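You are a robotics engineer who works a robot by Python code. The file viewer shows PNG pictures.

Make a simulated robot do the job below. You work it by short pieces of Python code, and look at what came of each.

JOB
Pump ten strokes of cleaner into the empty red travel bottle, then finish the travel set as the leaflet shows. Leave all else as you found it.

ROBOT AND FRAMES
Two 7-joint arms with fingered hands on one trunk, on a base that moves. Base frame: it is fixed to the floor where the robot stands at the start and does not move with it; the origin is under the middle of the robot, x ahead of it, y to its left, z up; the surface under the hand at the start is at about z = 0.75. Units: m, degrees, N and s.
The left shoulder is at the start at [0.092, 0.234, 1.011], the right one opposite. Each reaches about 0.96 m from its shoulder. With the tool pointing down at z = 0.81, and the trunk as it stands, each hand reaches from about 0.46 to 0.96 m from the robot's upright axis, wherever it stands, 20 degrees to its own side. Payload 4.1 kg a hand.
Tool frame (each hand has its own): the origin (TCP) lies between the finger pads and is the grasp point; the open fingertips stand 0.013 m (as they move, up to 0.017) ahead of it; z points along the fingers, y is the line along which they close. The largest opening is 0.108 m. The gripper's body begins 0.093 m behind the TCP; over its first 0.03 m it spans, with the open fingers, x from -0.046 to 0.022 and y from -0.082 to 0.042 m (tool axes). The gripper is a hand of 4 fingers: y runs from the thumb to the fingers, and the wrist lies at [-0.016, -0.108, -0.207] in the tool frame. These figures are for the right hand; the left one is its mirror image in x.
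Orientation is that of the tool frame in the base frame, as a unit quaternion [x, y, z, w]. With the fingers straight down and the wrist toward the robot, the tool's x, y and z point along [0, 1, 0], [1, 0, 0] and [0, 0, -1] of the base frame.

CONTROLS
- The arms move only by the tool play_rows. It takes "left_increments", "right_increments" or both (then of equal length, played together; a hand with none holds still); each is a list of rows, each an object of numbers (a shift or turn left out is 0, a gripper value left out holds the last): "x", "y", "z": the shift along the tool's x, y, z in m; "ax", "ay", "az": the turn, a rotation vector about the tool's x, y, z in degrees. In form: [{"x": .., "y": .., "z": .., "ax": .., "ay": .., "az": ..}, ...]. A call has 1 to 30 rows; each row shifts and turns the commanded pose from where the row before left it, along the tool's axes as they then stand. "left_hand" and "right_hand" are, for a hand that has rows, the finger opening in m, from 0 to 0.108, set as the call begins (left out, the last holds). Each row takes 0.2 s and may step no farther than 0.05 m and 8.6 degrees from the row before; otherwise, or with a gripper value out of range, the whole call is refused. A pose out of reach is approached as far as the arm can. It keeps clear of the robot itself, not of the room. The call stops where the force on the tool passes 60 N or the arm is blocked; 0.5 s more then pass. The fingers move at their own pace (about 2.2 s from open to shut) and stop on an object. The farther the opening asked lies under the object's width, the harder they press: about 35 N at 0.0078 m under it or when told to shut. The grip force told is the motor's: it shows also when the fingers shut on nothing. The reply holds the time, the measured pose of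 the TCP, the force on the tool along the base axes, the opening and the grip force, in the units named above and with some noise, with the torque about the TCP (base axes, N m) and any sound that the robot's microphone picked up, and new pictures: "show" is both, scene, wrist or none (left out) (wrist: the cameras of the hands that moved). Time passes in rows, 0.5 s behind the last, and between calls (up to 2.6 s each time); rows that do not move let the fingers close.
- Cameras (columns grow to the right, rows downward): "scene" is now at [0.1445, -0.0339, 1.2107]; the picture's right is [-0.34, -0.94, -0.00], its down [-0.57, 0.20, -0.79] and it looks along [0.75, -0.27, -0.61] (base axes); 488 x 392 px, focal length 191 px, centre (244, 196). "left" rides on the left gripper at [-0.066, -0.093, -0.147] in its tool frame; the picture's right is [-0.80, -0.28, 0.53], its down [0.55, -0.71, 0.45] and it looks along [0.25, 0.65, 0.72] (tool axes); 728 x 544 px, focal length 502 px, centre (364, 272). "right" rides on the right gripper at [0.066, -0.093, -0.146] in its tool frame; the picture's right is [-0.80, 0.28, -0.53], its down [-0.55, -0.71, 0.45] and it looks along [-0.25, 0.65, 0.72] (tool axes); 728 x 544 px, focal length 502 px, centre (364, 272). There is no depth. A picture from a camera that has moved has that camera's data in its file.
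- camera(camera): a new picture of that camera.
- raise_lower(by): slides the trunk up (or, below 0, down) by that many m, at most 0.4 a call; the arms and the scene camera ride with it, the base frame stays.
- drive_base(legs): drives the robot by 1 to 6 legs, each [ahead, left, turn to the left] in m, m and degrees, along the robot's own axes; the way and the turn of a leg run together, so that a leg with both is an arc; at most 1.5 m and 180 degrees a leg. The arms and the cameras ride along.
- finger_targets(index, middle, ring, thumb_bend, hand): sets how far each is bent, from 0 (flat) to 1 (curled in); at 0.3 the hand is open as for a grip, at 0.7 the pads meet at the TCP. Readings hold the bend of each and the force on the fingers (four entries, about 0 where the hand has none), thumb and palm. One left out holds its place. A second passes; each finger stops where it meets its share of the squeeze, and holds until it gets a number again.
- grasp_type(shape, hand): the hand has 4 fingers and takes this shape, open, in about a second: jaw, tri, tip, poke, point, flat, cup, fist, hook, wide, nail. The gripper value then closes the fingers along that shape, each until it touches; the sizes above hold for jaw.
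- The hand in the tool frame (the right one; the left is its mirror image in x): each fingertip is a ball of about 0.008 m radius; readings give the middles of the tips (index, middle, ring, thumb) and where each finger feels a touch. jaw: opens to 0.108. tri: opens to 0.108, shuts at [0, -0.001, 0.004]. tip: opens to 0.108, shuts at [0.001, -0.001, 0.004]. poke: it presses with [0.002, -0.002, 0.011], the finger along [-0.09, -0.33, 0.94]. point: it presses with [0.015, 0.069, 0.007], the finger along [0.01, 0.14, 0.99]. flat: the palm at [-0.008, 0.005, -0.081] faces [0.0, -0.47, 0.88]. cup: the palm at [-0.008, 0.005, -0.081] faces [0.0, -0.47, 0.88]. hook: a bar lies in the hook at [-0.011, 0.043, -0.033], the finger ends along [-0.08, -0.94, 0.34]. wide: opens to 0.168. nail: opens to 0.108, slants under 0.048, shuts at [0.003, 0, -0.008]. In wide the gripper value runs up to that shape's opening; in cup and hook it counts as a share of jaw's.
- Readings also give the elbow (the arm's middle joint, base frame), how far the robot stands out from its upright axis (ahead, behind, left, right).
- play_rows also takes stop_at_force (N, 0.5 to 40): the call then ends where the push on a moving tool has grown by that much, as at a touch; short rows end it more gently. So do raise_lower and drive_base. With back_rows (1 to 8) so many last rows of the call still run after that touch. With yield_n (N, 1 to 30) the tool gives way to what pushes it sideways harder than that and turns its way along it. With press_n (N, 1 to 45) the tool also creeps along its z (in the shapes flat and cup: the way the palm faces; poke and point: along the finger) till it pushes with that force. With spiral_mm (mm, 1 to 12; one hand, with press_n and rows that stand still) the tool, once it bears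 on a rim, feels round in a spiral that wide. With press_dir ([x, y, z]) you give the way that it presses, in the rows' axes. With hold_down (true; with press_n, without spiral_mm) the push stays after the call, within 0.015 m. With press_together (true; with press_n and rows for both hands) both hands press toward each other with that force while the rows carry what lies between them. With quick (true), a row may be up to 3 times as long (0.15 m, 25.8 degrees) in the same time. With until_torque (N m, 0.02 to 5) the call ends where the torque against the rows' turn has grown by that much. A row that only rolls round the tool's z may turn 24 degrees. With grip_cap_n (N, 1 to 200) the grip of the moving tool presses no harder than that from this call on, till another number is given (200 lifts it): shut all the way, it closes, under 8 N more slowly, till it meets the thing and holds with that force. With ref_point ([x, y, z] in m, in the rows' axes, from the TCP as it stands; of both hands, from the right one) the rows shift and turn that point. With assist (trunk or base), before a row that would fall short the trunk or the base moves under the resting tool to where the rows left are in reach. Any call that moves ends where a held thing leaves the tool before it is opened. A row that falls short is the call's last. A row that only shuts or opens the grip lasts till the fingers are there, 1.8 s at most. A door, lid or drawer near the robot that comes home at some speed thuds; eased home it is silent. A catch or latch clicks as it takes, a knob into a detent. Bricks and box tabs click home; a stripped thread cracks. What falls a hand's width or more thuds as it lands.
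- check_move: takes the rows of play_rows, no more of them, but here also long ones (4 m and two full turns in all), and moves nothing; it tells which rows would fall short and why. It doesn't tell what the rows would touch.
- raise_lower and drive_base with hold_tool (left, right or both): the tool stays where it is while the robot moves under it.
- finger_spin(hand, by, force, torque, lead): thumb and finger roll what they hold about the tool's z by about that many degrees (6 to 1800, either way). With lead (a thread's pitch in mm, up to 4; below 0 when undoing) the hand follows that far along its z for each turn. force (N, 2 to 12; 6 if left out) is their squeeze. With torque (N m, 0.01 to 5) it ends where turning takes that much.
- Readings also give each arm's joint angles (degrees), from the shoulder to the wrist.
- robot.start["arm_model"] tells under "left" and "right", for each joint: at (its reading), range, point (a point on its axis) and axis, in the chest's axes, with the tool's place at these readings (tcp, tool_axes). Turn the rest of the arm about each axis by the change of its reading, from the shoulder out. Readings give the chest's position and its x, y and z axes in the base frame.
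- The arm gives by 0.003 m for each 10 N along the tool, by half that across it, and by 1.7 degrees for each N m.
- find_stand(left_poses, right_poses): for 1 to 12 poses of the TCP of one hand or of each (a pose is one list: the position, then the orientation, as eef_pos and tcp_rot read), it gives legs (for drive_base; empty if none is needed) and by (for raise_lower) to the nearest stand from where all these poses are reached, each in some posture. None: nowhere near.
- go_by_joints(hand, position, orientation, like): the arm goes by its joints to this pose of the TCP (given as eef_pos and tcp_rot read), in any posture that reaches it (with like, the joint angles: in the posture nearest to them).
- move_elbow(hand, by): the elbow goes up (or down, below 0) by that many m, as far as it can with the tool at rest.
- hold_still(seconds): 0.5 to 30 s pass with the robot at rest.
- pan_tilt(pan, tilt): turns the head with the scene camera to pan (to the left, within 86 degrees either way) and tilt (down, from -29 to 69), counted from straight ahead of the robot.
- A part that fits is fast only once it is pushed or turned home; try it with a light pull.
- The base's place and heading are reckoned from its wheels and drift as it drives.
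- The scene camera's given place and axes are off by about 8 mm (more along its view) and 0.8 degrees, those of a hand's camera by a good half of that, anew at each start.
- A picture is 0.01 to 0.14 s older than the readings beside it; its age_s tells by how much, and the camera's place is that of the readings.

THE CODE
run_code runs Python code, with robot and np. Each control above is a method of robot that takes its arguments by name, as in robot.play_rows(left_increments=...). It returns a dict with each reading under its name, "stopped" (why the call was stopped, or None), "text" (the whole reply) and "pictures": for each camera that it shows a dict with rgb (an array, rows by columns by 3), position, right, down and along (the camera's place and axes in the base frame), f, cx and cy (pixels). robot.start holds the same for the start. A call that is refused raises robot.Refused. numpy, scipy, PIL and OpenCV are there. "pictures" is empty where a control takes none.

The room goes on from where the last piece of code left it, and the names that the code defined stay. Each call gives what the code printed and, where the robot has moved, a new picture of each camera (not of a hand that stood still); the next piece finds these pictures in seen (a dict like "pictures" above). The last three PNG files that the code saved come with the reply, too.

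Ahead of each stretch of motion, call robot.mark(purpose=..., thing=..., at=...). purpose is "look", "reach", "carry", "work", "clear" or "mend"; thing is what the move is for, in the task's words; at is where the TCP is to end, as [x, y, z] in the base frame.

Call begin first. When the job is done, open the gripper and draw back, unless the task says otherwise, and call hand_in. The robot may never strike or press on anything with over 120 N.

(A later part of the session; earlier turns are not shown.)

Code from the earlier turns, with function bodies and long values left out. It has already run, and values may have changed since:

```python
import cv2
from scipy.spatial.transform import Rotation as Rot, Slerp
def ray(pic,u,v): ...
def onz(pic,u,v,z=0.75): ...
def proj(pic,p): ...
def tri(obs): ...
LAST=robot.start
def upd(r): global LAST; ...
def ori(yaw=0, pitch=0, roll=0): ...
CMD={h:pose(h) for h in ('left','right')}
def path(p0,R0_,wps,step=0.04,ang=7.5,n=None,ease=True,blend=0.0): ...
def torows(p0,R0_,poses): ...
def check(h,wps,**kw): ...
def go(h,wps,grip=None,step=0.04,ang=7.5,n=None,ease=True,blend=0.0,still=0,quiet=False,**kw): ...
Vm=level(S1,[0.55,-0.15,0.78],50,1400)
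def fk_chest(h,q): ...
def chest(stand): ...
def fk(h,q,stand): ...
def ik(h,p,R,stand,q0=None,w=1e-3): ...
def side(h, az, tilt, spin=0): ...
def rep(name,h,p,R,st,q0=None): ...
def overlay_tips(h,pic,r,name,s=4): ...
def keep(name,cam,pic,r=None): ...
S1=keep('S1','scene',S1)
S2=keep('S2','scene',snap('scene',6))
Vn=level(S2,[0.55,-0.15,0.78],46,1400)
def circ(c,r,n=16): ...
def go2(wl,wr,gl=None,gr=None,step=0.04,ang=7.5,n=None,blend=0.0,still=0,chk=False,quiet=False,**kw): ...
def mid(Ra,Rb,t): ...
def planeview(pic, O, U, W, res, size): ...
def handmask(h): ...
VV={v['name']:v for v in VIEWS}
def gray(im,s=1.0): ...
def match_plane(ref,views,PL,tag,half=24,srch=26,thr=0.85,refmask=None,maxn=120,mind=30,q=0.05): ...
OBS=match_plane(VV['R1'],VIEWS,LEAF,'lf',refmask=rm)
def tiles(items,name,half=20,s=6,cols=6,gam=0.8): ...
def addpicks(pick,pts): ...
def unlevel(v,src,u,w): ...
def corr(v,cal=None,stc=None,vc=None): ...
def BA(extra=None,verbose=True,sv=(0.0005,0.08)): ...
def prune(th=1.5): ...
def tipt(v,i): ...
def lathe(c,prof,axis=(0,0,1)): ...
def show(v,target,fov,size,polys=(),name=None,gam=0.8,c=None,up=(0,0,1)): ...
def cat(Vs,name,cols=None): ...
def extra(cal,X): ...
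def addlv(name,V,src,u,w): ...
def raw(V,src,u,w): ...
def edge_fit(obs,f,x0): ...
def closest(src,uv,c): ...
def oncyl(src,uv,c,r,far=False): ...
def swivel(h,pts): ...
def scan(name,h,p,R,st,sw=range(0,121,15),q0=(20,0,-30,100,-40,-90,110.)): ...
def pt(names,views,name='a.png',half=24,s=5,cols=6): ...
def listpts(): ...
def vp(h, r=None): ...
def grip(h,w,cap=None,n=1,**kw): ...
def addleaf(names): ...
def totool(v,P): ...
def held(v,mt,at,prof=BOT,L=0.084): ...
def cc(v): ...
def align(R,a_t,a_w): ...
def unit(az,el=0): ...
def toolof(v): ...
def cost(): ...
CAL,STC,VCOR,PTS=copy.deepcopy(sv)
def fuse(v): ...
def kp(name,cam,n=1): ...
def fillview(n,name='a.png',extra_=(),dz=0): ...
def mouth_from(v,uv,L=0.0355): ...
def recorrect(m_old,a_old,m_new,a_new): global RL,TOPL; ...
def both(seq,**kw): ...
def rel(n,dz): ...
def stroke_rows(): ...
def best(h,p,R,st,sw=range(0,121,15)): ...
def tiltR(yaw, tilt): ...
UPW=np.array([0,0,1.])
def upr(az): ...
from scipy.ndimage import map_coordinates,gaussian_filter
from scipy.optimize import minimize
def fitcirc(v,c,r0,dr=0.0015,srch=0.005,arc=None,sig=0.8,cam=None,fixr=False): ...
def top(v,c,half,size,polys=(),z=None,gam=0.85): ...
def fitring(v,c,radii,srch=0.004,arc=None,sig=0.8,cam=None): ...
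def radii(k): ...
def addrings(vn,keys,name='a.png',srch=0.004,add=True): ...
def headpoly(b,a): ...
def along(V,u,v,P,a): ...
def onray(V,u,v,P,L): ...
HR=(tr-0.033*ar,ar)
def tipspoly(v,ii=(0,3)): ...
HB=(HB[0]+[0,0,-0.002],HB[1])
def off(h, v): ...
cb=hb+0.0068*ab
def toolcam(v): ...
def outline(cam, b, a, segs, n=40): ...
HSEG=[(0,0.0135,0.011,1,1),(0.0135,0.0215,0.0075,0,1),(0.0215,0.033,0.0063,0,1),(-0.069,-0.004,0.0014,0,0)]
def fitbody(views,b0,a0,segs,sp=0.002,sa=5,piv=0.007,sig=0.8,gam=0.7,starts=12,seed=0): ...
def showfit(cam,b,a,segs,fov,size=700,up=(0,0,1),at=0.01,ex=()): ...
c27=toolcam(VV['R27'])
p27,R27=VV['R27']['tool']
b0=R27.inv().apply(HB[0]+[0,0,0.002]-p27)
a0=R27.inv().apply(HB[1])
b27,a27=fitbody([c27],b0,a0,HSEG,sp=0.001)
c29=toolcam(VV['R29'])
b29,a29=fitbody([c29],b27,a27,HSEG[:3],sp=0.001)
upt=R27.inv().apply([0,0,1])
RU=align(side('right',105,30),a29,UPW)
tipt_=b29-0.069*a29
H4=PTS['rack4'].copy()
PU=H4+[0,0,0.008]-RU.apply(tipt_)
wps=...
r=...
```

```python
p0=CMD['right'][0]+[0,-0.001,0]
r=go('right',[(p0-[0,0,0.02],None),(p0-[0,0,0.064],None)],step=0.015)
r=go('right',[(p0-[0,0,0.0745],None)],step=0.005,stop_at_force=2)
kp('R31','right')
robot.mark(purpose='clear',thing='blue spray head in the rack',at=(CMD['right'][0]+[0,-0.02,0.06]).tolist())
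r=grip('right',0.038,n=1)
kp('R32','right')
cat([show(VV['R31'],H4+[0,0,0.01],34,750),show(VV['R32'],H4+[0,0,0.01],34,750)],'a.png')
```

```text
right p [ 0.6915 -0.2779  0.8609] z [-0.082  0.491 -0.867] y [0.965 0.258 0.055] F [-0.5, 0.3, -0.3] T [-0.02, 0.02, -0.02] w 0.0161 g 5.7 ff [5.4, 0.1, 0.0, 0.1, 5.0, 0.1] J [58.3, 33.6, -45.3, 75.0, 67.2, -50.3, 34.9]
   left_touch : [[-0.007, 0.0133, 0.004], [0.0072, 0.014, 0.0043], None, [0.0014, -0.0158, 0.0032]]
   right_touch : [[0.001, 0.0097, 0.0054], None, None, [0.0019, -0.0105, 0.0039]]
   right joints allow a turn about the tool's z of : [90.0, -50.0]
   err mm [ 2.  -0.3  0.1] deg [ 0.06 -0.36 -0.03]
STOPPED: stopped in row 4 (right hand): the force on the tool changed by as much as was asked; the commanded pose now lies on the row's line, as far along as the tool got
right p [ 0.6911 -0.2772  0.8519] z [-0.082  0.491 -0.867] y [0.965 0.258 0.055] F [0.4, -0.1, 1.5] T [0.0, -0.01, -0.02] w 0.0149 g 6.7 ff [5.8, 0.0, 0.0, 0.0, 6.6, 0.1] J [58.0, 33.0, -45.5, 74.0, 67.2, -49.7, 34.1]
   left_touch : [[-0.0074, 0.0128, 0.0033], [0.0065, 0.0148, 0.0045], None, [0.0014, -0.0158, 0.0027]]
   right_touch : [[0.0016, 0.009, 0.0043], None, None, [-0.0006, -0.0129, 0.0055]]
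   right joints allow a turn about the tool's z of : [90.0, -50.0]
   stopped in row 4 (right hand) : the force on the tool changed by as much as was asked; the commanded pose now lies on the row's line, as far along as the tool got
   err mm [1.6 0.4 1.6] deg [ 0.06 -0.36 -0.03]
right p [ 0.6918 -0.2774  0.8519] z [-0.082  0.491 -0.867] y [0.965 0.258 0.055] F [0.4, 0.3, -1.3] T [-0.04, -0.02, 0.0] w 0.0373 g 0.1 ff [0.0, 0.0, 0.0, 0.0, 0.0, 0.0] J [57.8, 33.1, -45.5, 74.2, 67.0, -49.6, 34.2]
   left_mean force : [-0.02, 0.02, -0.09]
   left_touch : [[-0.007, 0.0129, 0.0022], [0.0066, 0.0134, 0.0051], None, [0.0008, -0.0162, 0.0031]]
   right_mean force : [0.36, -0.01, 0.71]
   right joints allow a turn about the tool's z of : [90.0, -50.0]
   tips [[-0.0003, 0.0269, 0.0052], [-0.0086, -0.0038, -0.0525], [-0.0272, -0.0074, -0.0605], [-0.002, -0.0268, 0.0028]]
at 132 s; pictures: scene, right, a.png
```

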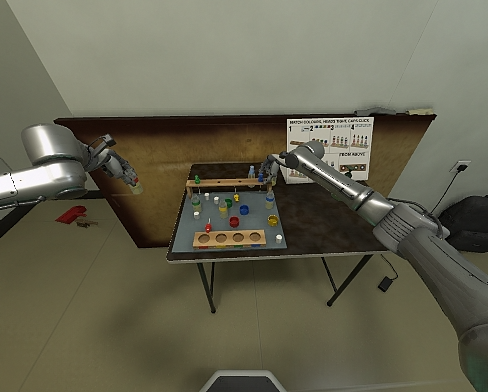

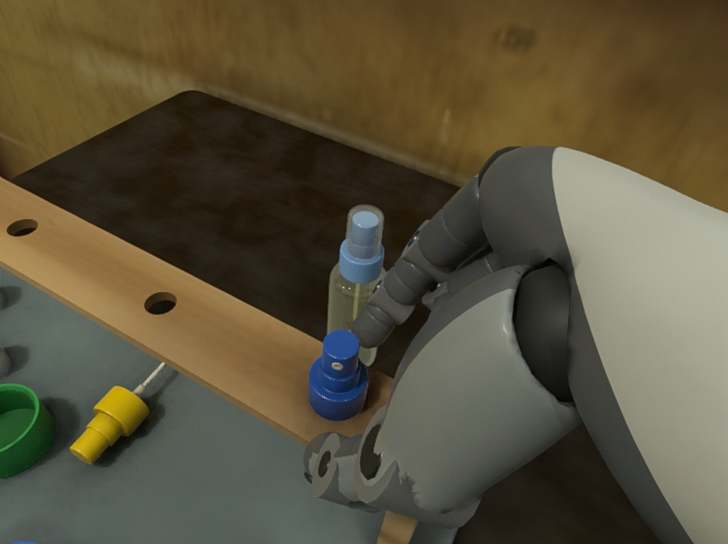

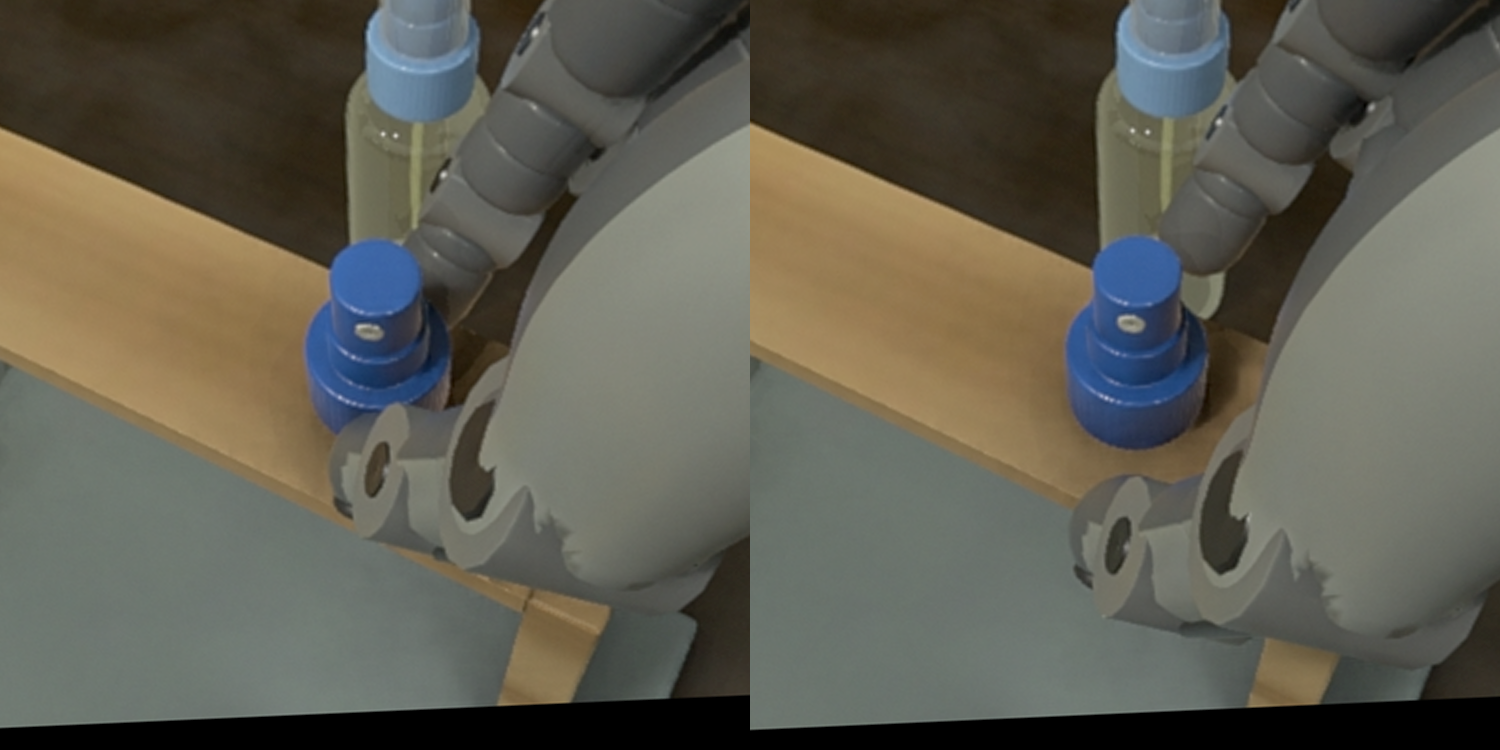

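```python
addrings('R30',['rack2','rack3','cap1','cap2','cgrn'],None);addrings('R32',['rack2','rack3'],None)
v=VV['R29']
for k in('hyel','hgrn','hblu'):
    c,s=fitring(v,PTS[k],[.0198],0.005);OBS[k]['R29']=proj(corr(v),c)
sd=BA(extra,verbose=False);listpts()
B=[show(VV[n],[0.61,-0.305,0.80],f,600) for n,f in(('R24',17),('L4',18),('R0',17))]+[show(VV['R25'],[0.553,-0.121,0.80],17,600),show(VV['L6'],[0.585,-0.01,0.80],20,600),show(VV['L25'],[0.585,-0.01,0.80],17,600)]
cat(B,'a.png',3)
```

```text
R30 rack2 [1.7 0.3 0. ] 8.43
R30 rack3 [1.5 0.1 0. ] 8.04
R30 cap1 [1.5 0.6 0. ] 9.07
R30 cap2 [2.2 0.2 0. ] 9.81
R30 cgrn [ 0.7 -0.2  0. ] 5.63
R32 rack2 [2.1 0.5 0. ] 8.0
R32 rack3 [2.1 0.2 0. ] 7.54
scene [-0.35  0.68  2.97  0.61 -0.05 -0.34] +- [1.2  1.24 0.96 0.1  0.09 0.07]
left [-4.03  2.74  4.07 -0.11 -0.29 -0.01] +- [0.55 0.55 0.67 0.1  0.1  0.07]
right [ 5.55 -3.08 -1.75  0.27 -0.44 -0.35] +- [0.47 0.6  0.66 0.09 0.07 0.06]
stand 0 [-1.8  -6.28 -0.21]
stand 1 [ 0.11 -0.22 -0.12]
rack4 [ 0.6885 -0.2714  0.8374] [0.9 0.7 1. ]
rack3 [ 0.6838 -0.1815  0.8374] [0.7 0.8 0.9]
rack2 [ 0.6791 -0.0919  0.8377] [0.6 0.8 0.7]
matBR [ 0.7163 -0.335   0.7584] [1.1 0.7 1.5]
pink [ 0.853  -0.3485  0.8613] [1.4 0.8 1.1]
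white [ 0.7833 -0.3375  0.8612] [1.1 0.8 1.1]
lblue [ 0.7661 -0.2351  0.8582] [1.  0.8 0.9]
rackc [ 0.7107 -0.317   0.837 ] [0.9 0.7 1. ]
cap1 [ 0.6592 -0.0358  0.7843] [0.6 0.9 0.9]
grnhead [ 0.6745 -0.002   0.8711] [0.7 0.9 0.9]
redhead [ 0.5439 -0.0598  0.8618] [1.9 1.1 1.8]
bluehead [ 0.5049 -0.2343  0.862 ] [1.8 0.9 1.8]
cap2 [ 0.6342 -0.081   0.7846] [0.6 0.9 1. ]
cap3 [ 0.5449 -0.0115  0.7839] [2.1 1.3 2.2]
cap4 [ 0.4342 -0.3233  0.7846] [0.7 0.7 1.6]
hred [ 0.4291 -0.0591  0.7787] [0.6 0.9 0.8]
hyel [ 0.4321 -0.1192  0.779 ] [0.5 0.8 0.7]
hgrn [ 0.4352 -0.1793  0.7792] [0.5 0.7 0.7]
hblu [ 0.4383 -0.2392  0.7792] [0.6 0.6 0.7]
cred [ 0.512  -0.1625  0.7843] [0.9 0.8 1.6]
cblu [ 0.5765 -0.2004  0.7838] [0.7 0.8 1.1]
cyel [ 0.5193 -0.313   0.7841] [0.7 0.6 1.1]
matFR [ 0.4088 -0.3517  0.757 ] [1.5 1.2 2.4]
dcollar [ 0.687  -0.6406  0.8775] [1.1 0.8 0.7]
dtip [ 0.7147 -0.6217  0.8984] [1.5 0.8 1.1]
redtop [ 0.6422 -0.2354  0.8468] [1.8 1.2 3. ]
cgrn [ 0.6167 -0.1307  0.7825] [0.6 0.8 1.1]
at 132 s; pictures: a.png
```

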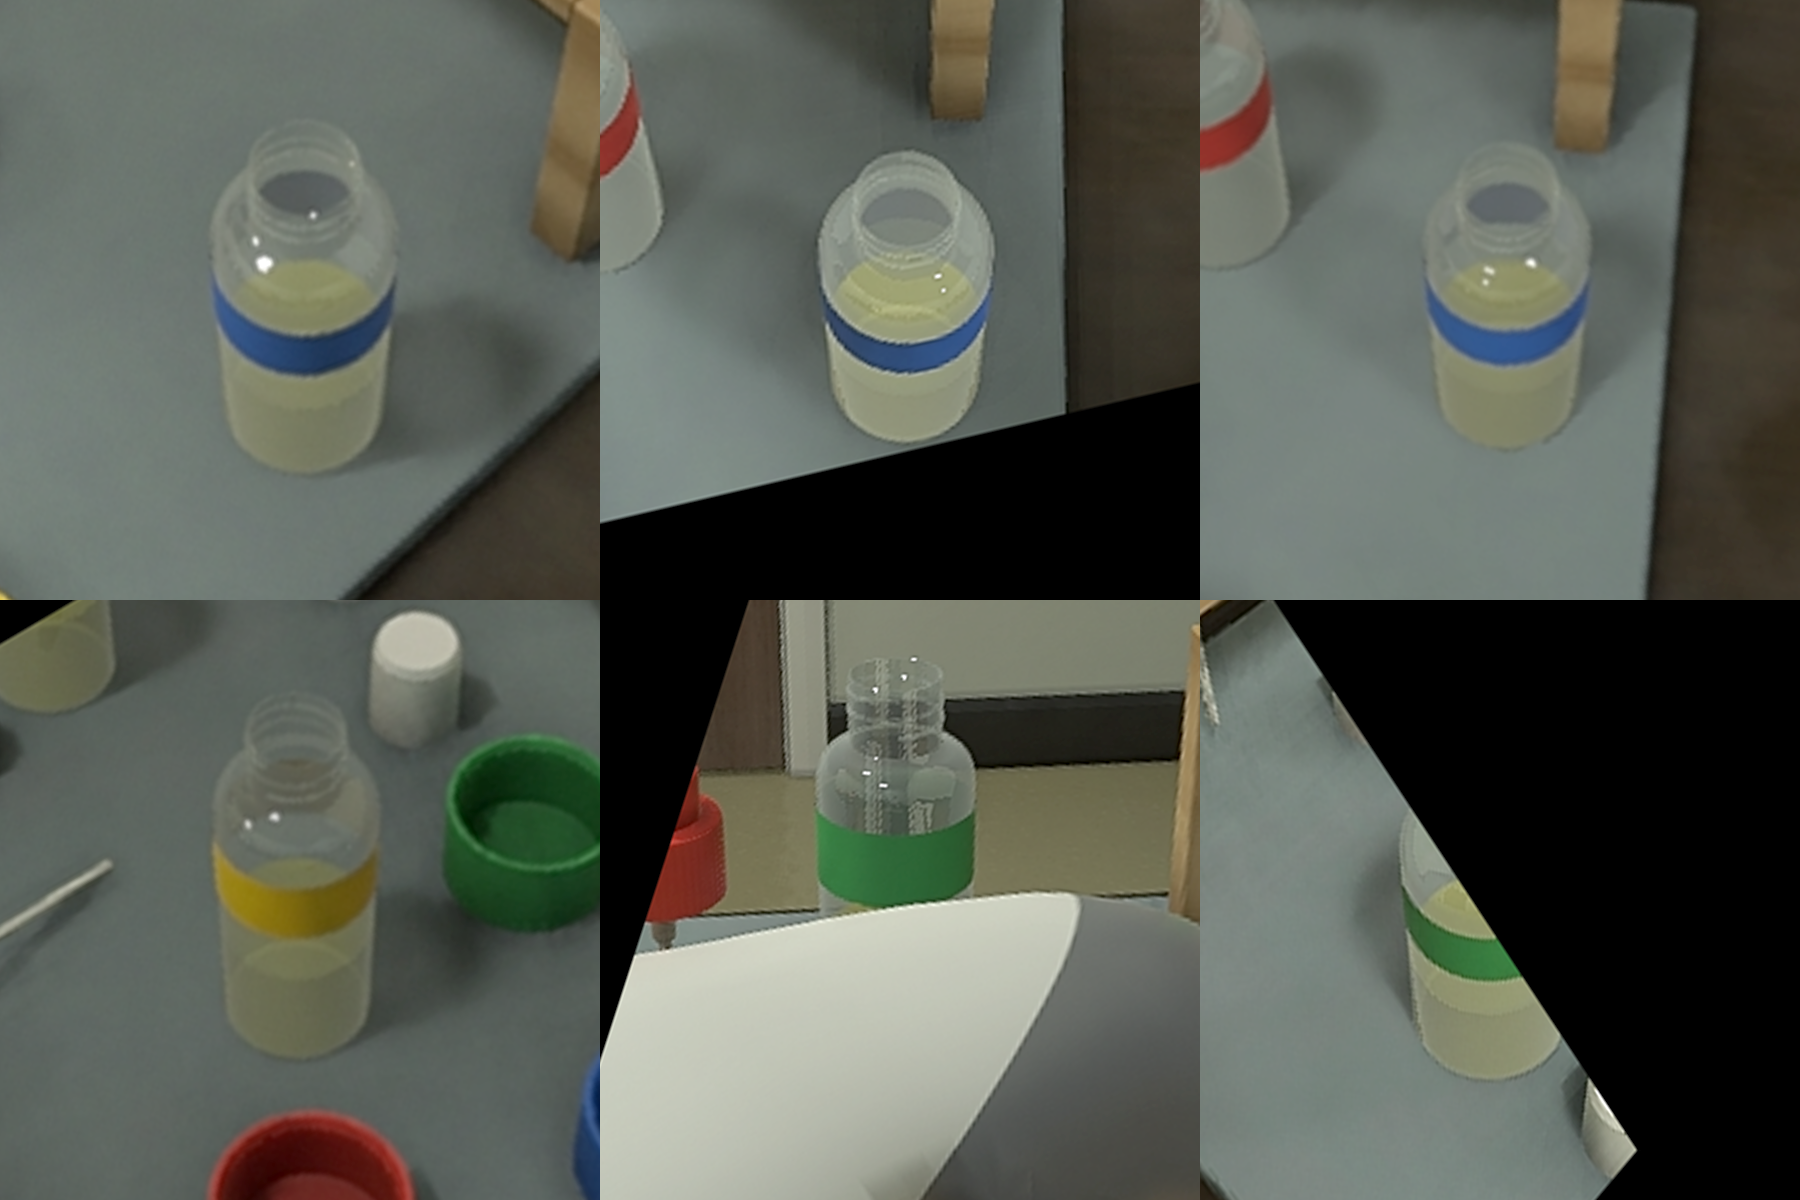

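```python
print('blue rim',tri([(B[0],305,169),(B[1],308,200),(B[2],308,187)]))
bl=tri([(B[0],305,169),(B[1],308,200),(B[2],308,187)])[0]
def cylz(V,u,v,c,r):
    o,d=ray(V,u,v);a=d[:2]@d[:2];b=(o[:2]-c[:2])@d[:2];cc=((o[:2]-c[:2])**2).sum()-r*r;t=(-b-np.sqrt(b*b-a*cc))/a;return round((o+t*d)[2],4)
print('band up,lo,bottom',[[cylz(V,u,v,bl,r_) for v,r_ in zip(vs,(.016,.016,.015))] for V,u,vs in((B[0],305,(335,374,472)),(B[1],307,(343,372,440)),(B[2],307,(328,365,447)))])
ZB=bl[2]
ye=onz(B[3],296,130,ZB);gr=onz(B[4],296,75,ZB);print(ye,gr,[cylz(B[3],296,v,ye,r_) for v,r_ in zip((289,336,455),(.016,.016,.015))],[cylz(B[4],296,v,gr,.016) for v in (234,305)])
print('green via L25 bottom',onz(B[5],290,425,0.7585), tri([(B[4],296,75),(corr(VV['S2']),*unlevel(Vn,S2,402,420)),(corr(VV['S1']),*unlevel(Vm,S1,282,597))]))
yv=[corr(VV[n]) for n in('R24','R30','R32','R25')]
HY=fitbody(yv,np.array([0.664,-0.166,0.7693]),unit(186,2),HSEG[:3]+[(-0.03,-0.004,0.0014,0,0)],sp=0.003,sa=6);print(HY)
cat([showfit(c,*HY,HSEG,14,500) for c in yv],'a.png',2)
```

```text
blue rim (array([ 0.6097, -0.3064,  0.8462]), [array([-0.3,  0.6]), array([ 0.3, -0.5]), array([-0.4, -0.2])])
band up,lo,bottom [[np.float64(0.8198), np.float64(0.8051), np.float64(0.76)], [np.float64(0.8198), np.float64(0.8046), np.float64(0.7603)], [np.float64(0.8211), np.float64(0.8047), np.float64(0.7608)]]
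[ 0.5551 -0.118   0.8462] [ 0.5845 -0.0041  0.8462] [np.float64(0.8198), np.float64(0.805), np.float64(0.7612)] [np.float64(0.8199), np.float64(0.8044)]
green via L25 bottom [ 0.5821 -0.005   0.7585] (array([ 0.5841, -0.0073,  0.8471]), [array([-1.1,  1.8]), array([-0. , -0.1]), array([-0.,  0.])])
fit [-2.58  0.07  1.66 -2.11  3.06] -142.32 [-142.3 -142.3 -142.3 -142.3 -142.3]
(array([ 0.6614, -0.1658,  0.7714]), array([-0.9913, -0.1294, -0.0249]))
at 132 s; pictures: a.png
```

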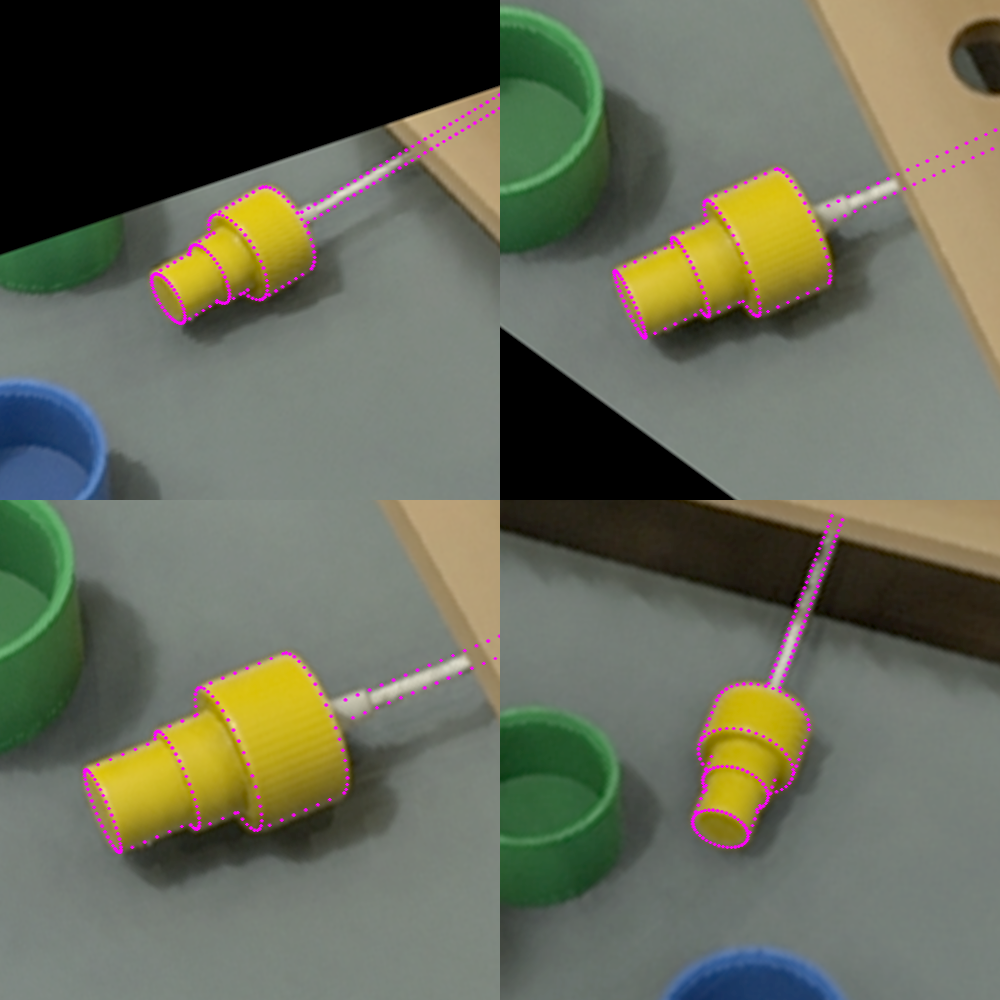

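```python
ZM=0.760;ZH=0.779
BOTP=dict(blu=np.array([0.6097,-0.3064]),yel=np.array([0.5551,-0.118]),grn=np.array([0.5843,-0.0045]))
OB={}
def cyl(c,z0,z1,r): return ('cyl',np.array(c[:2],float),z0,z1,r)
def bottle(c,z=ZM): return [cyl(c,z,z+0.068,0.016),cyl(c,z,z+0.086,0.0092)]
def seg(a,b,r): return ('seg',np.array(a,float),np.array(b,float),r)
def headob(b,a): return [seg(b+0.005*a,b+0.009*a,0.0115),seg(b,b+0.028*a,0.0072),seg(b,b-0.069*a,0.0015)]
def box(c,yaw,h): return ('box',np.array(c,float),Rot.from_euler('z',yaw,degrees=True),np.array(h,float))
for k in BOTP:OB['b'+k]=bottle(BOTP[k])
for k in('cred','cyel','cgrn','cblu'):OB[k]=[cyl(PTS[k],ZM,0.784,0.0191)]
for k in('cap1','cap2','cap3','cap4'):OB[k]=[cyl(PTS[k],ZM,0.785,0.0105)]
HR=(HR[0]+[0.0005,0.001,-0.001],HR[1])
OB['Hred']=headob(*HR);OB['Hyel']=headob(*HY);OB['Hblu']=headob(PTS['rack4'],UPW);OB['Hgrn']=headob(PTS['grnhead']-[0,0,0.033],UPW)
rc=(PTS['rack2']+PTS['rack3'])/2
OB['rack']=[box(rc-[0,0,0.003],3,[0.019,0.179,0.003])]+[box([*(rc+s*0.174*unit(93))[:2],0.798],3,[0.019,0.005,0.039]) for s in(1,-1)]
hc=(PTS['hyel']+PTS['hgrn'])/2;OB['holder']=[box([hc[0],hc[1],0.7695],3,[0.03,0.125,0.0095])]
OB['table']=[box([0.67,-0.36,0.73],3,[0.295,0.47,0.02])];OB['mat']=[box([0.552,-0.145,0.755],3,[0.153,0.2,0.005])]
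OB['spray']=[cyl(PTS[k],0.75,0.865,0.018) for k in('lblue','white','pink')]
def dist(P,o):
    if o[0]=='cyl':
        dr=np.linalg.norm(P[:,:2]-o[1],axis=1)-o[4];dz=np.maximum(o[2]-P[:,2],P[:,2]-o[3])
        return np.hypot(np.maximum(dr,0),np.maximum(dz,0))+np.minimum(np.maximum(dr,dz),0)
    if o[0]=='seg':
        d=o[2]-o[1];t=np.clip((P-o[1])@d/(d@d),0,1);return np.linalg.norm(P-o[1]-np.outer(t,d),axis=1)-o[3]
    q=np.abs(o[2].inv().apply(P-o[1]))-o[3];return np.linalg.norm(np.maximum(q,0),axis=1)+np.minimum(q.max(1),0)
def handmodel(h,shape,w):
    S=[];y=w/2+0.008
    def chain(name,pts,rs):
        for i in range(len(pts)-1):
            for t in np.linspace(0,1,5):S.append((name,np.array(pts[i])*(1-t)+np.array(pts[i+1])*t,rs[i]*(1-t)+rs[i+1]*t))
    k=(0.062-y)/0.054
    def finger(n,x,xb): chain(n,[(x,y,0.004),(x,y+0.007*k-0.002,-0.016),(.5*(x+xb),y+0.017*k-0.006,-0.041),(xb,0.027,-0.085)],[.008,.0098,.011,.013])
    def curled(n,x): chain(n,[(x,-0.007,-0.06),(x,0.002,-0.036),(x,0.032,-0.031),(x,0.027,-0.085)],[.008,.0098,.011,.013])
    finger('index',0.009 if shape!='tip' else 0.0,0.01)
    curled('middle',-0.01) if shape=='tip' else finger('middle',-0.01,-0.009)
    finger('ring',-0.028,-0.028) if shape=='jaw' else curled('ring',-0.028)
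    chain('thumb',[(-0.002,-y,0.003),(0,-y-0.008*k+0.001,-0.02),(0.003,-max(0.04,y*0.9),-0.05),(0.004,-0.03,-0.10)],[.008,.0105,.014,.02])
    for x in(-0.025,0.0):chain('palm',[(x,0.012,-0.10),(x,-0.05,-0.14)],[.024,.026])
    chain('wrist',[(-0.016,-0.065,-0.155),(-0.016,-0.108,-0.207),(-0.016,-0.135,-0.24)],[.042,.05,.05]);chain('cam',[(0.07,-0.10,-0.155),(0.045,-0.10,-0.17)],[.027,.02])
    P=np.array([s[1] for s in S]);P[:,0]*=1 if h=='right' else -1
    return [s[0] for s in S],P,np.array([s[2] for s in S])
def clear(h,shape,w,poses,skip=(),top=1):
    N,P,r_=handmodel(h,shape,w);Q=np.vstack([p+R.apply(P) for p,R in poses]);rr=np.tile(r_,len(poses));out=[]
    for k,os_ in OB.items():
        if k in skip:continue
        d=np.min([dist(Q,o)-rr for o in os_],0);i=d.argmin();out.append((round(d[i]*1000,1),k,N[i%len(N)]))
    out.sort();return ' '.join(f'{a}:{b}/{c}' for a,b,c in out[:top])
def column(p,R,hh=0.1): return [(np.array(p)+[0,0,z],R) for z in np.arange(0,hh,0.008)]
for k,skip in(('cyel',()),('cblu',()),('cred',('cblu',)),('cgrn',('cblu','cred'))):
    print(k)
    for yaw in range(-40,131,15):
        print('  ',yaw,[clear('right','tri',0.05,column([*PTS[k][:2],0.783],tiltR(yaw,t)),skip+(k,'mat','table')) for t in(0,10)])
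```

```text
cyel
   -40 ['22.0:holder/thumb', '22.0:holder/thumb']
   -25 ['24.9:holder/thumb', '24.2:bblu/index']
   -10 ['26.3:bblu/index', '25.1:bblu/index']
   5 ['28.1:bblu/middle', '27.5:bblu/middle']
   20 ['26.3:bblu/middle', '28.3:bblu/ring']
   35 ['22.4:bblu/ring', '24.8:bblu/ring']
   50 ['21.4:bblu/ring', '25.9:bblu/ring']
   65 ['25.4:bblu/ring', '31.2:bblu/ring']
   80 ['33.0:bblu/ring', '37.3:holder/index']
   95 ['30.0:holder/index', '29.1:holder/index']
   110 ['23.6:holder/index', '22.9:holder/index']
   125 ['21.0:holder/index', '20.7:holder/index']
cblu
   -40 ['13.6:cred/thumb', '13.9:cred/thumb']
   -25 ['13.5:cred/thumb', '13.3:cred/thumb']
   -10 ['17.3:cred/thumb', '16.5:cred/thumb']
   5 ['17.4:Hyel/index', '17.5:Hyel/index']
   20 ['17.2:Hyel/index', '16.9:Hyel/index']
   35 ['17.6:Hyel/middle', '17.9:cgrn/index']
   50 ['16.7:Hyel/middle', '17.0:Hyel/middle']
   65 ['18.9:cgrn/middle', '19.1:cgrn/middle']
   80 ['17.8:cgrn/middle', '18.3:cgrn/middle']
   95 ['20.7:cgrn/middle', '20.9:byel/index']
   110 ['17.8:cred/index', '16.5:cred/index']
   125 ['13.2:cred/index', '12.4:cred/index']
cred
   -40 ['14.1:holder/thumb', '13.7:holder/thumb']
   -25 ['9.5:holder/thumb', '9.3:holder/thumb']
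   -10 ['7.0:holder/thumb', '5.9:byel/index']
   5 ['5.9:byel/index', '-0.9:byel/index']
   20 ['-0.7:byel/index', '-4.7:byel/index']
   35 ['-2.2:byel/index', '-1.8:byel/index']
   50 ['-0.8:byel/middle', '-1.2:byel/middle']
   65 ['-2.1:byel/middle', '-0.4:byel/ring']
   80 ['-6.5:byel/ring', '-4.0:byel/ring']
   95 ['-6.3:byel/ring', '-0.9:byel/ring']
   110 ['0.5:byel/ring', '6.9:byel/ring']
   125 ['6.8:byel/ring', '13.0:byel/ring']
cgrn
   -40 ['-2.6:Hyel/middle', '-3.5:rack/index']
   -25 ['-2.0:rack/index', '-5.3:rack/index']
   -10 ['-5.5:byel/thumb', '-4.6:rack/index']
   5 ['-3.5:byel/thumb', '-7.5:byel/thumb']
   20 ['-4.4:rack/ring', '-4.0:byel/thumb']
   35 ['-7.6:rack/ring', '-4.6:rack/ring']
   50 ['-7.9:rack/ring', '-3.7:rack/ring']
   65 ['-5.4:rack/ring', '-0.3:rack/ring']
   80 ['-0.4:cap2/middle', '-0.4:cap2/middle']
   95 ['-0.3:cap2/middle', '-0.0:cap2/middle']
   110 ['-2.1:Hyel/thumb', '-1.9:Hyel/thumb']
   125 ['0.1:Hyel/thumb', '0.5:Hyel/thumb']
at 132 s; pictures: none, as the robot has not moved
```

```python
k='cgrn'
for shape in('tri','tip'):
    for yaw in (85,92,100,108,116,124,132,140):
        print(shape,yaw,[clear('right',shape,0.046,column(np.array([*PTS[k][:2],0.7805])-tiltR(yaw,t).apply([0,0,0.0035]),tiltR(yaw,t)),('cblu','cred',k,'mat','table'),2) for t in(0,12)])
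```

```text
tri 85 ['0.8:cap2/middle 1.8:rack/ring', '1.2:cap2/middle 6.9:Hyel/thumb']
tri 92 ['0.8:cap2/middle 3.7:Hyel/thumb', '1.6:cap2/middle 4.1:Hyel/thumb']
tri 100 ['1.2:Hyel/thumb 2.4:cap2/middle', '1.6:Hyel/thumb 3.3:cap2/middle']
tri 108 ['0.0:Hyel/thumb 5.3:cap2/middle', '0.3:Hyel/thumb 6.1:cap2/middle']
tri 116 ['0.5:Hyel/thumb 9.1:cap2/middle', '0.7:Hyel/thumb 2.7:byel/index']
tri 124 ['1.9:Hyel/thumb 9.0:byel/index', '-0.4:byel/index 2.1:Hyel/thumb']
tri 132 ['2.7:Hyel/thumb 5.0:byel/index', '-2.4:byel/index 2.8:Hyel/thumb']
tri 140 ['2.0:byel/index 3.5:Hyel/thumb', '-3.5:byel/index 3.7:Hyel/thumb']
tip 85 ['1.8:rack/ring 4.5:cap2/index', '5.1:cap2/index 6.9:Hyel/thumb']
tip 92 ['3.7:Hyel/thumb 5.3:rack/ring', '4.1:Hyel/thumb 7.8:cap2/index']
tip 100 ['1.2:Hyel/thumb 8.0:rack/ring', '1.6:Hyel/thumb 11.2:cap2/index']
tip 108 ['0.0:Hyel/thumb 8.6:rack/ring', '0.3:Hyel/thumb 10.1:byel/index']
tip 116 ['0.5:Hyel/thumb 9.3:rack/ring', '0.7:Hyel/thumb 6.0:byel/index']
tip 124 ['1.9:Hyel/thumb 10.5:rack/ring', '2.1:Hyel/thumb 2.6:byel/index']
tip 132 ['2.7:Hyel/thumb 8.5:rack/thumb', '0.4:byel/index 2.8:Hyel/thumb']
tip 140 ['3.5:Hyel/thumb 4.1:rack/thumb', '-1.1:byel/index 3.7:Hyel/thumb']
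at 132 s; pictures: none, as the robot has not moved
```

```python
for h,box_ in(('L',(240,400,470,660)),('R',(60,250,0,220))):
    ref=VV[h+'u5'];g0=gray(ref['rgb'])[box_[0]:box_[1],box_[2]:box_[3]];P0=PTS['dcollar'] if h=='L' else PTS['white']
    for n in('u5','u6','u7','u8','u9','u10'):
        v=VV[h+n];g=gray(v['rgb'])[box_[0]:box_[1],box_[2]:box_[3]];w=cv2.createHanningWindow(g.shape[::-1],cv2.CV_32F)
        s=np.array(cv2.phaseCorrelate(g0.copy(),g.copy(),w)[0]);d=np.linalg.norm(P0-v['position'])/502.5*1000
        print(h+n,'true shift mm',(s*d).round(2),'by readings',((proj(corr(v),P0)-proj(corr(ref),P0))*d).round(2))
```

```text
Lu5 true shift mm [ 0. -0.] by readings [0. 0.]
Lu6 true shift mm [-0.67 -0.54] by readings [-0.56 -1.64]
Lu7 true shift mm [-0.29 -0.66] by readings [-0.56 -1.13]
Lu8 true shift mm [-1.11 -1.67] by readings [-0.51 -2.11]
Lu9 true shift mm [-2.04 -0.3 ] by readings [-1.04 -1.48]
Lu10 true shift mm [-0.82  1.52] by readings [0.46 0.8 ]
Ru5 true shift mm [ 0.46 -0.  ] by readings [0. 0.]
Ru6 true shift mm [1.38 0.6 ] by readings [ 1.01 -0.11]
Ru7 true shift mm [1.98 0.77] by readings [1.87 0.29]
Ru8 true shift mm [1.34 1.39] by readings [0.88 1.47]
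Ru9 true shift mm [0.71 1.4 ] by readings [-0.41 -0.  ]
Ru10 true shift mm [1.44 1.05] by readings [1.36 1.96]
at 132 s; pictures: none, as the robot has not moved
```

```python
p0,R_=CMD['right']
robot.mark(purpose='clear',thing='blue spray head in the rack',at=[0.66,-0.27,0.93])
r=go('right',[(p0+[0,-0.012,0.04],R_),([0.655,-0.27,0.935],mid(R_,ori(15),0.5))],blend=0.5,quiet=True)
r=upd(robot.grasp_type(shape='tri',hand='right'))
RC=ori(15);ZG=0.785
c=PTS['cblu'];tgt=np.array([c[0],c[1],ZG])
robot.mark(purpose='reach',thing='blue cup',at=tgt.tolist())
wps=[([c[0]+0.015,c[1]-0.012,0.895],RC),(tgt+[0,0,0.035],RC)]
print(clear('right','tri',0.07,path(*CMD['right'],wps,step=0.008),top=3))
r=go('right',wps,grip=0.054,blend=0.8,still=1);print(r['right_fingertips'])
kp('R33','right')
addrings('R33',['cblu','cred','cgrn'],add=False)
```

```text
32.3:rack/middle 32.5:cblu/index 34.8:Hyel/index
right p [ 0.5777 -0.1994  0.8184] z [-0.003 -0.    -1.   ] y [ 0.966  0.258 -0.003] F [0.6, 0.2, 0.9] T [-0.02, 0.0, -0.02] w 0.0551 g 0.0 ff [0.0, 0.0, 0.0, 0.0, 0.1, 0.0] J [60.1, 28.9, -64.2, 96.9, 33.9, -74.9, 62.5]
   left_touch : [[-0.0073, 0.0135, 0.0022], [0.0063, 0.0136, 0.0051], None, [0.0006, -0.0164, 0.003]]
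   right joints allow a turn about the tool's z of : [120.0, -120.0]
   err mm [ 1.2  1.  -1.6] deg [-0.02  0.16 -0.05]
[[0.009, 0.035, 0.0041], [-0.0101, 0.035, 0.0042], [-0.0272, -0.0074, -0.0605], [-0.003, -0.035, 0.003]]
R33 cblu [-0.  -0.1  0. ] 4.31
R33 cred [0.7 0.2 0. ] 5.82
R33 cgrn [-0.1  0.4  0. ] 4.06
at 136 s; pictures: scene, right, a.png
```

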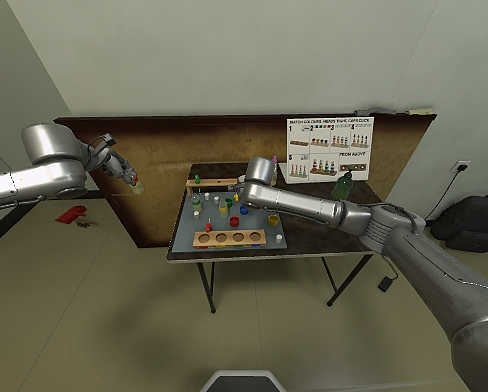

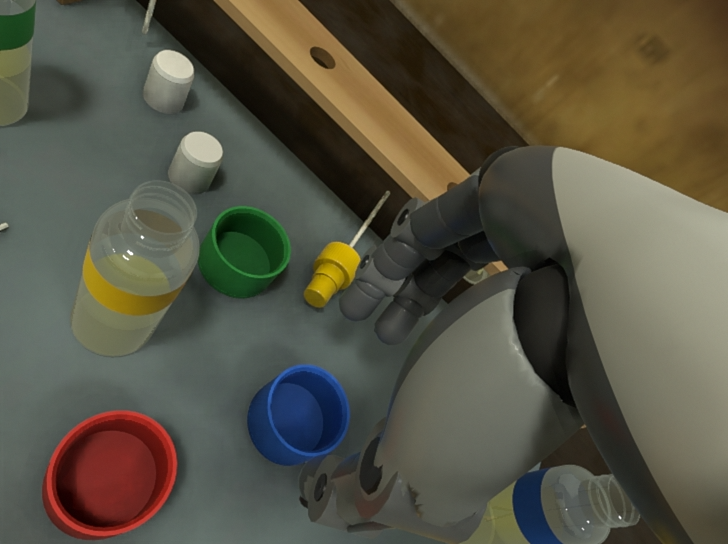

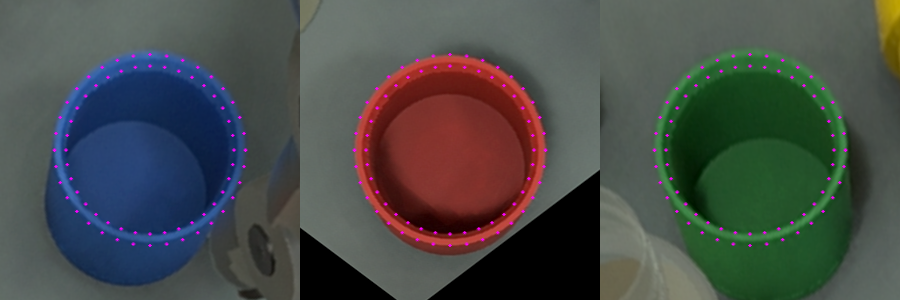

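```python
def aim(h,v,target,k=0.7):
    return np.array(target,float)-k*off(h,v)
def cup_in_hand(v,name=None):
    p,R=v['tool'];c0=p+[0,0,-0.001];c,s=fitring(v,c0,[.0191,.0168],0.004,cam=corr(v,vc=np.zeros(6)))
    return c,s
r=go('right',[(aim('right',VV['R33'],tgt),RC)],step=0.012,quiet=True)
r=grip('right',0.0,cap=8,n=1);kp('R34','right')
print(VV['R34']['tool'][0]-tgt)
cat([show(VV['R34'],tgt,30,800,[circ(PTS['cblu'],0.0191,36)])],'a.png')
```

```text
right p [ 0.575  -0.1999  0.7848] z [-0.004  0.001 -1.   ] y [ 0.966  0.258 -0.004] F [0.0, 1.2, -0.1] T [-0.01, 0.02, -0.02] w 0.0312 g 6.2 ff [2.6, 1.2, 0.0, 0.1, 3.6, 0.0] J [57.9, 28.4, -66.4, 95.2, 31.2, -71.8, 63.5]
   left_mean force : [-0.21, 0.21, -0.24]
   left_touch : [[-0.0071, 0.0132, 0.0036], [0.0066, 0.0143, 0.0046], None, [0.0014, -0.0155, 0.0032]]
   right_mean force : [0.18, 0.03, -0.02]
   right_touch : [[0.0066, 0.0168, 0.0051], [-0.0062, 0.0168, 0.0042], None, [-0.0017, -0.0187, 0.003]]
   right joints allow a turn about the tool's z of : [120.0, -110.0]
   tips [[0.009, 0.0224, 0.0039], [-0.0096, 0.0222, 0.0032], [-0.027, -0.0067, -0.0613], [-0.0017, -0.0257, 0.0029]]
[-0.0018  0.      0.    ]
at 139 s; pictures: scene, right, a.png
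```

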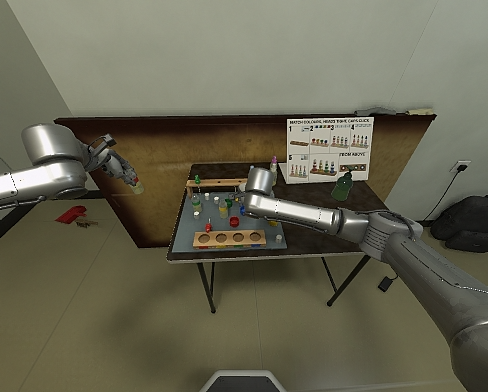

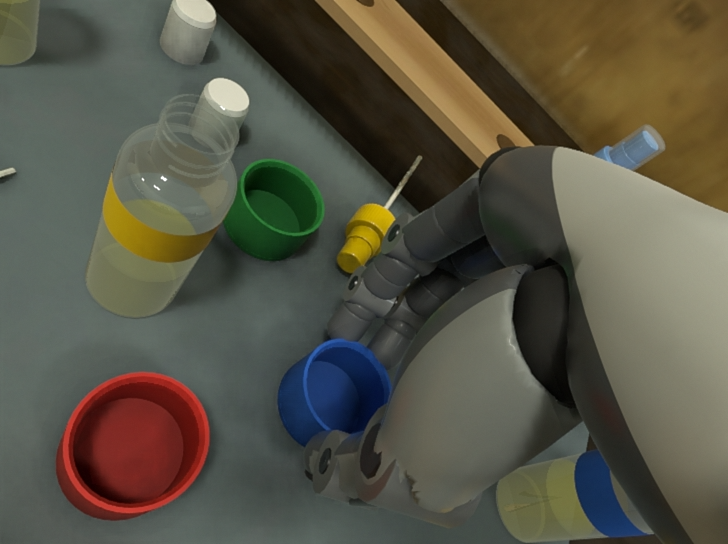

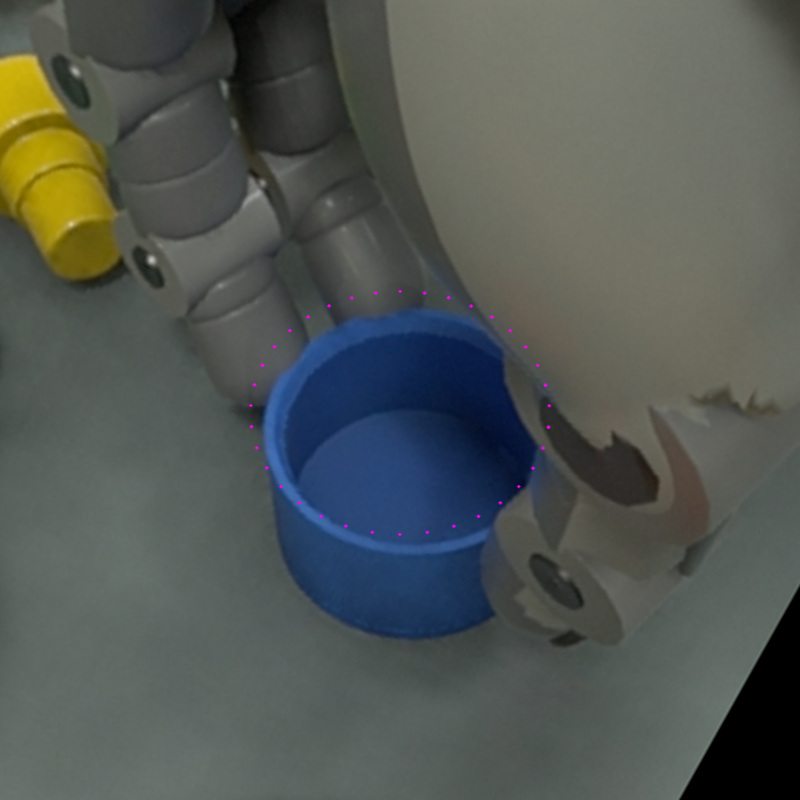

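```python
def hover_measure(vn,key,others,name='a.png'):
    v=VV[vn];cam=corr(v,vc=np.zeros(6));p,R=v['tool'];ds=[];pl=[]
    for k in others:
        rr=[.0198] if k[0]=='h' else radii(k)
        c,s=fitring(v,PTS[k],rr,0.004,cam=cam);ds.append(c-PTS[k]);print('  ',k,((c-PTS[k])*1000).round(1),round(s,1));pl.append(circ(c,rr[0],36))
    d=np.median(ds,0);tg=PTS[key]+d
    b,a=fitbody([cam],p+R.apply([0,-0.001,0.025]),UPW,CSEG,sp=[0.0015,0.0015,0.0006],sa=1.5,piv=0.022)
    print('   cup bottom',b,'axis',a,'in tool',R.inv().apply(b-p),'to pocket mm',((tg-b)*1000).round(1))
    V=showfit(cam,b,a,CSEG,50,900,at=0,ex=pl+[circ(tg,.0198,36)]);cat([V],name)
    return tg-b,a
CSEG=[(0,0.024,0.0191,1,1)]
hp=PTS['hblu'];tg=np.array([hp[0]+0.001,hp[1],0.811])
robot.mark(purpose='carry',thing='blue cup into the blue pocket',at=[hp[0],hp[1],0.792])
p0=CMD['right'][0]
r=go('right',[(p0+[0,0,0.035],RC),([0.50,-0.222,0.835],RC),(tg+[0.005,0,0.012],RC),(tg,RC)],blend=0.6,step=0.03,still=1)
kp('R35','right');d,a=hover_measure('R35','hblu',['hgrn','hyel'])
```

```text
right p [ 0.4367 -0.2397  0.8113] z [-0.003 -0.    -1.   ] y [ 0.966  0.258 -0.003] F [-0.6, 0.9, -0.3] T [0.02, 0.05, -0.01] w 0.0295 g 7.7 ff [4.8, 3.4, 0.0, 0.1, 7.5, 0.1] J [49.4, 37.7, -66.4, 125.2, 25.0, -87.5, 73.0]
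   left_touch : [[-0.0075, 0.0132, 0.003], [0.0069, 0.0145, 0.0046], None, [0.0014, -0.016, 0.0028]]
   right_touch : [[0.0072, 0.016, 0.0044], [-0.0075, 0.0168, 0.0046], None, [-0.0012, -0.0193, 0.003]]
   right joints allow a turn about the tool's z of : [90.0, -250.0]
   err mm [-2.6 -0.5  0.3] deg [-0.02  0.16 -0.05]
   hgrn [-0.4 -0.4  0. ] 7.8
   hyel [-0.3 -0.2  0. ] 8.0
fit [ 0.17 -0.51 -0.17  1.05  1.11] -25.01 [-25. -25. -25. -25. -25.]
   cup bottom [ 0.436  -0.2414  0.7864] axis [-0.0175  0.0202  0.9996] in tool [-0.0011 -0.0007  0.0252] to pocket mm [ 2.   1.9 -7.2]
at 141 s; pictures: scene, right, a.png
```

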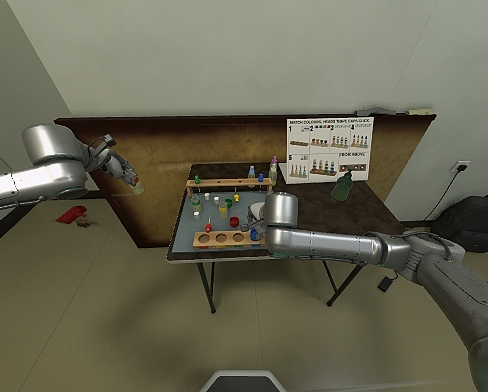

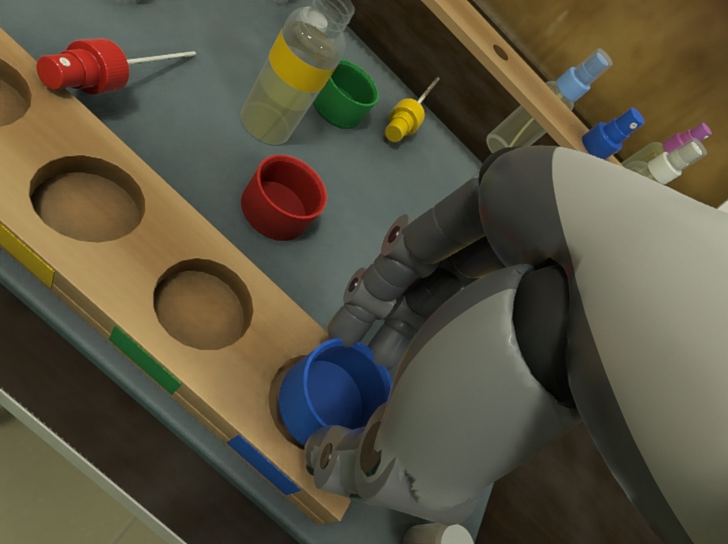

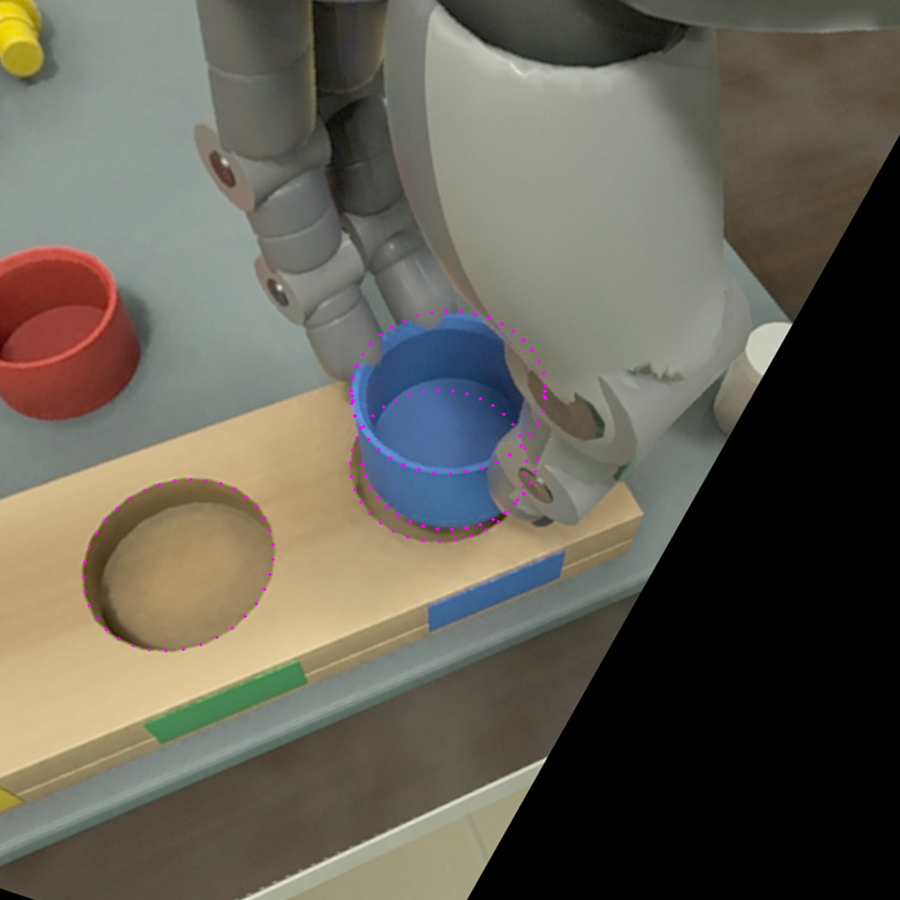

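```python
def lower_in(h,d,depth,force=3.0,pre=0.003):
    p0=CMD[h][0].copy();lat=np.array([d[0],d[1],0.])
    r=go(h,[(p0+lat+[0,0,d[2]+pre],None),(p0+lat+[0,0,d[2]-depth],None)],step=0.004,ease=False,stop_at_force=force)
    print('   sunk below rim mm',round((p0[2]+d[2]-CMD[h][0][2])*1000,1));return r
z35=LAST['right_eef_pos'][2]
r=lower_in('right',d,0.0135);print('travel',z35-r['right_eef_pos'][2])
kp('R36','right');cat([show(VV['R36'],PTS['hblu']+[0,0,0.005],34,900)],'a.png')
```

```text
STOPPED: stopped in row 6 (right hand): the force on the tool changed by as much as was asked; the commanded pose now lies on the row's line, as far along as the tool got
right p [ 0.4406 -0.2383  0.7942] z [-0.003 -0.    -1.   ] y [ 0.966  0.258 -0.003] F [-0.7, -2.1, 0.9] T [-0.01, -0.03, -0.02] w 0.0296 g 8.2 ff [4.2, 3.1, 0.1, 0.1, 7.8, 0.0] J [48.8, 37.2, -68.1, 123.1, 23.4, -85.3, 73.3]
   left_touch : [[-0.0067, 0.0129, 0.0033], [0.0065, 0.0142, 0.0043], None, [0.0011, -0.016, 0.002]]
   right_touch : [[0.0068, 0.0162, 0.0049], [-0.0066, 0.0162, 0.0036], None, [-0.0026, -0.0187, 0.0034]]
   right joints allow a turn about the tool's z of : [40.0, -250.0]
   stopped in row 6 (right hand) : the force on the tool changed by as much as was asked; the commanded pose now lies on the row's line, as far along as the tool got
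   err mm [-0.7 -1.   3.9] deg [-0.02  0.16 -0.05]
   sunk below rim mm 9.6
travel 0.017100000000000004
at 143 s; pictures: scene, right, a.png
```

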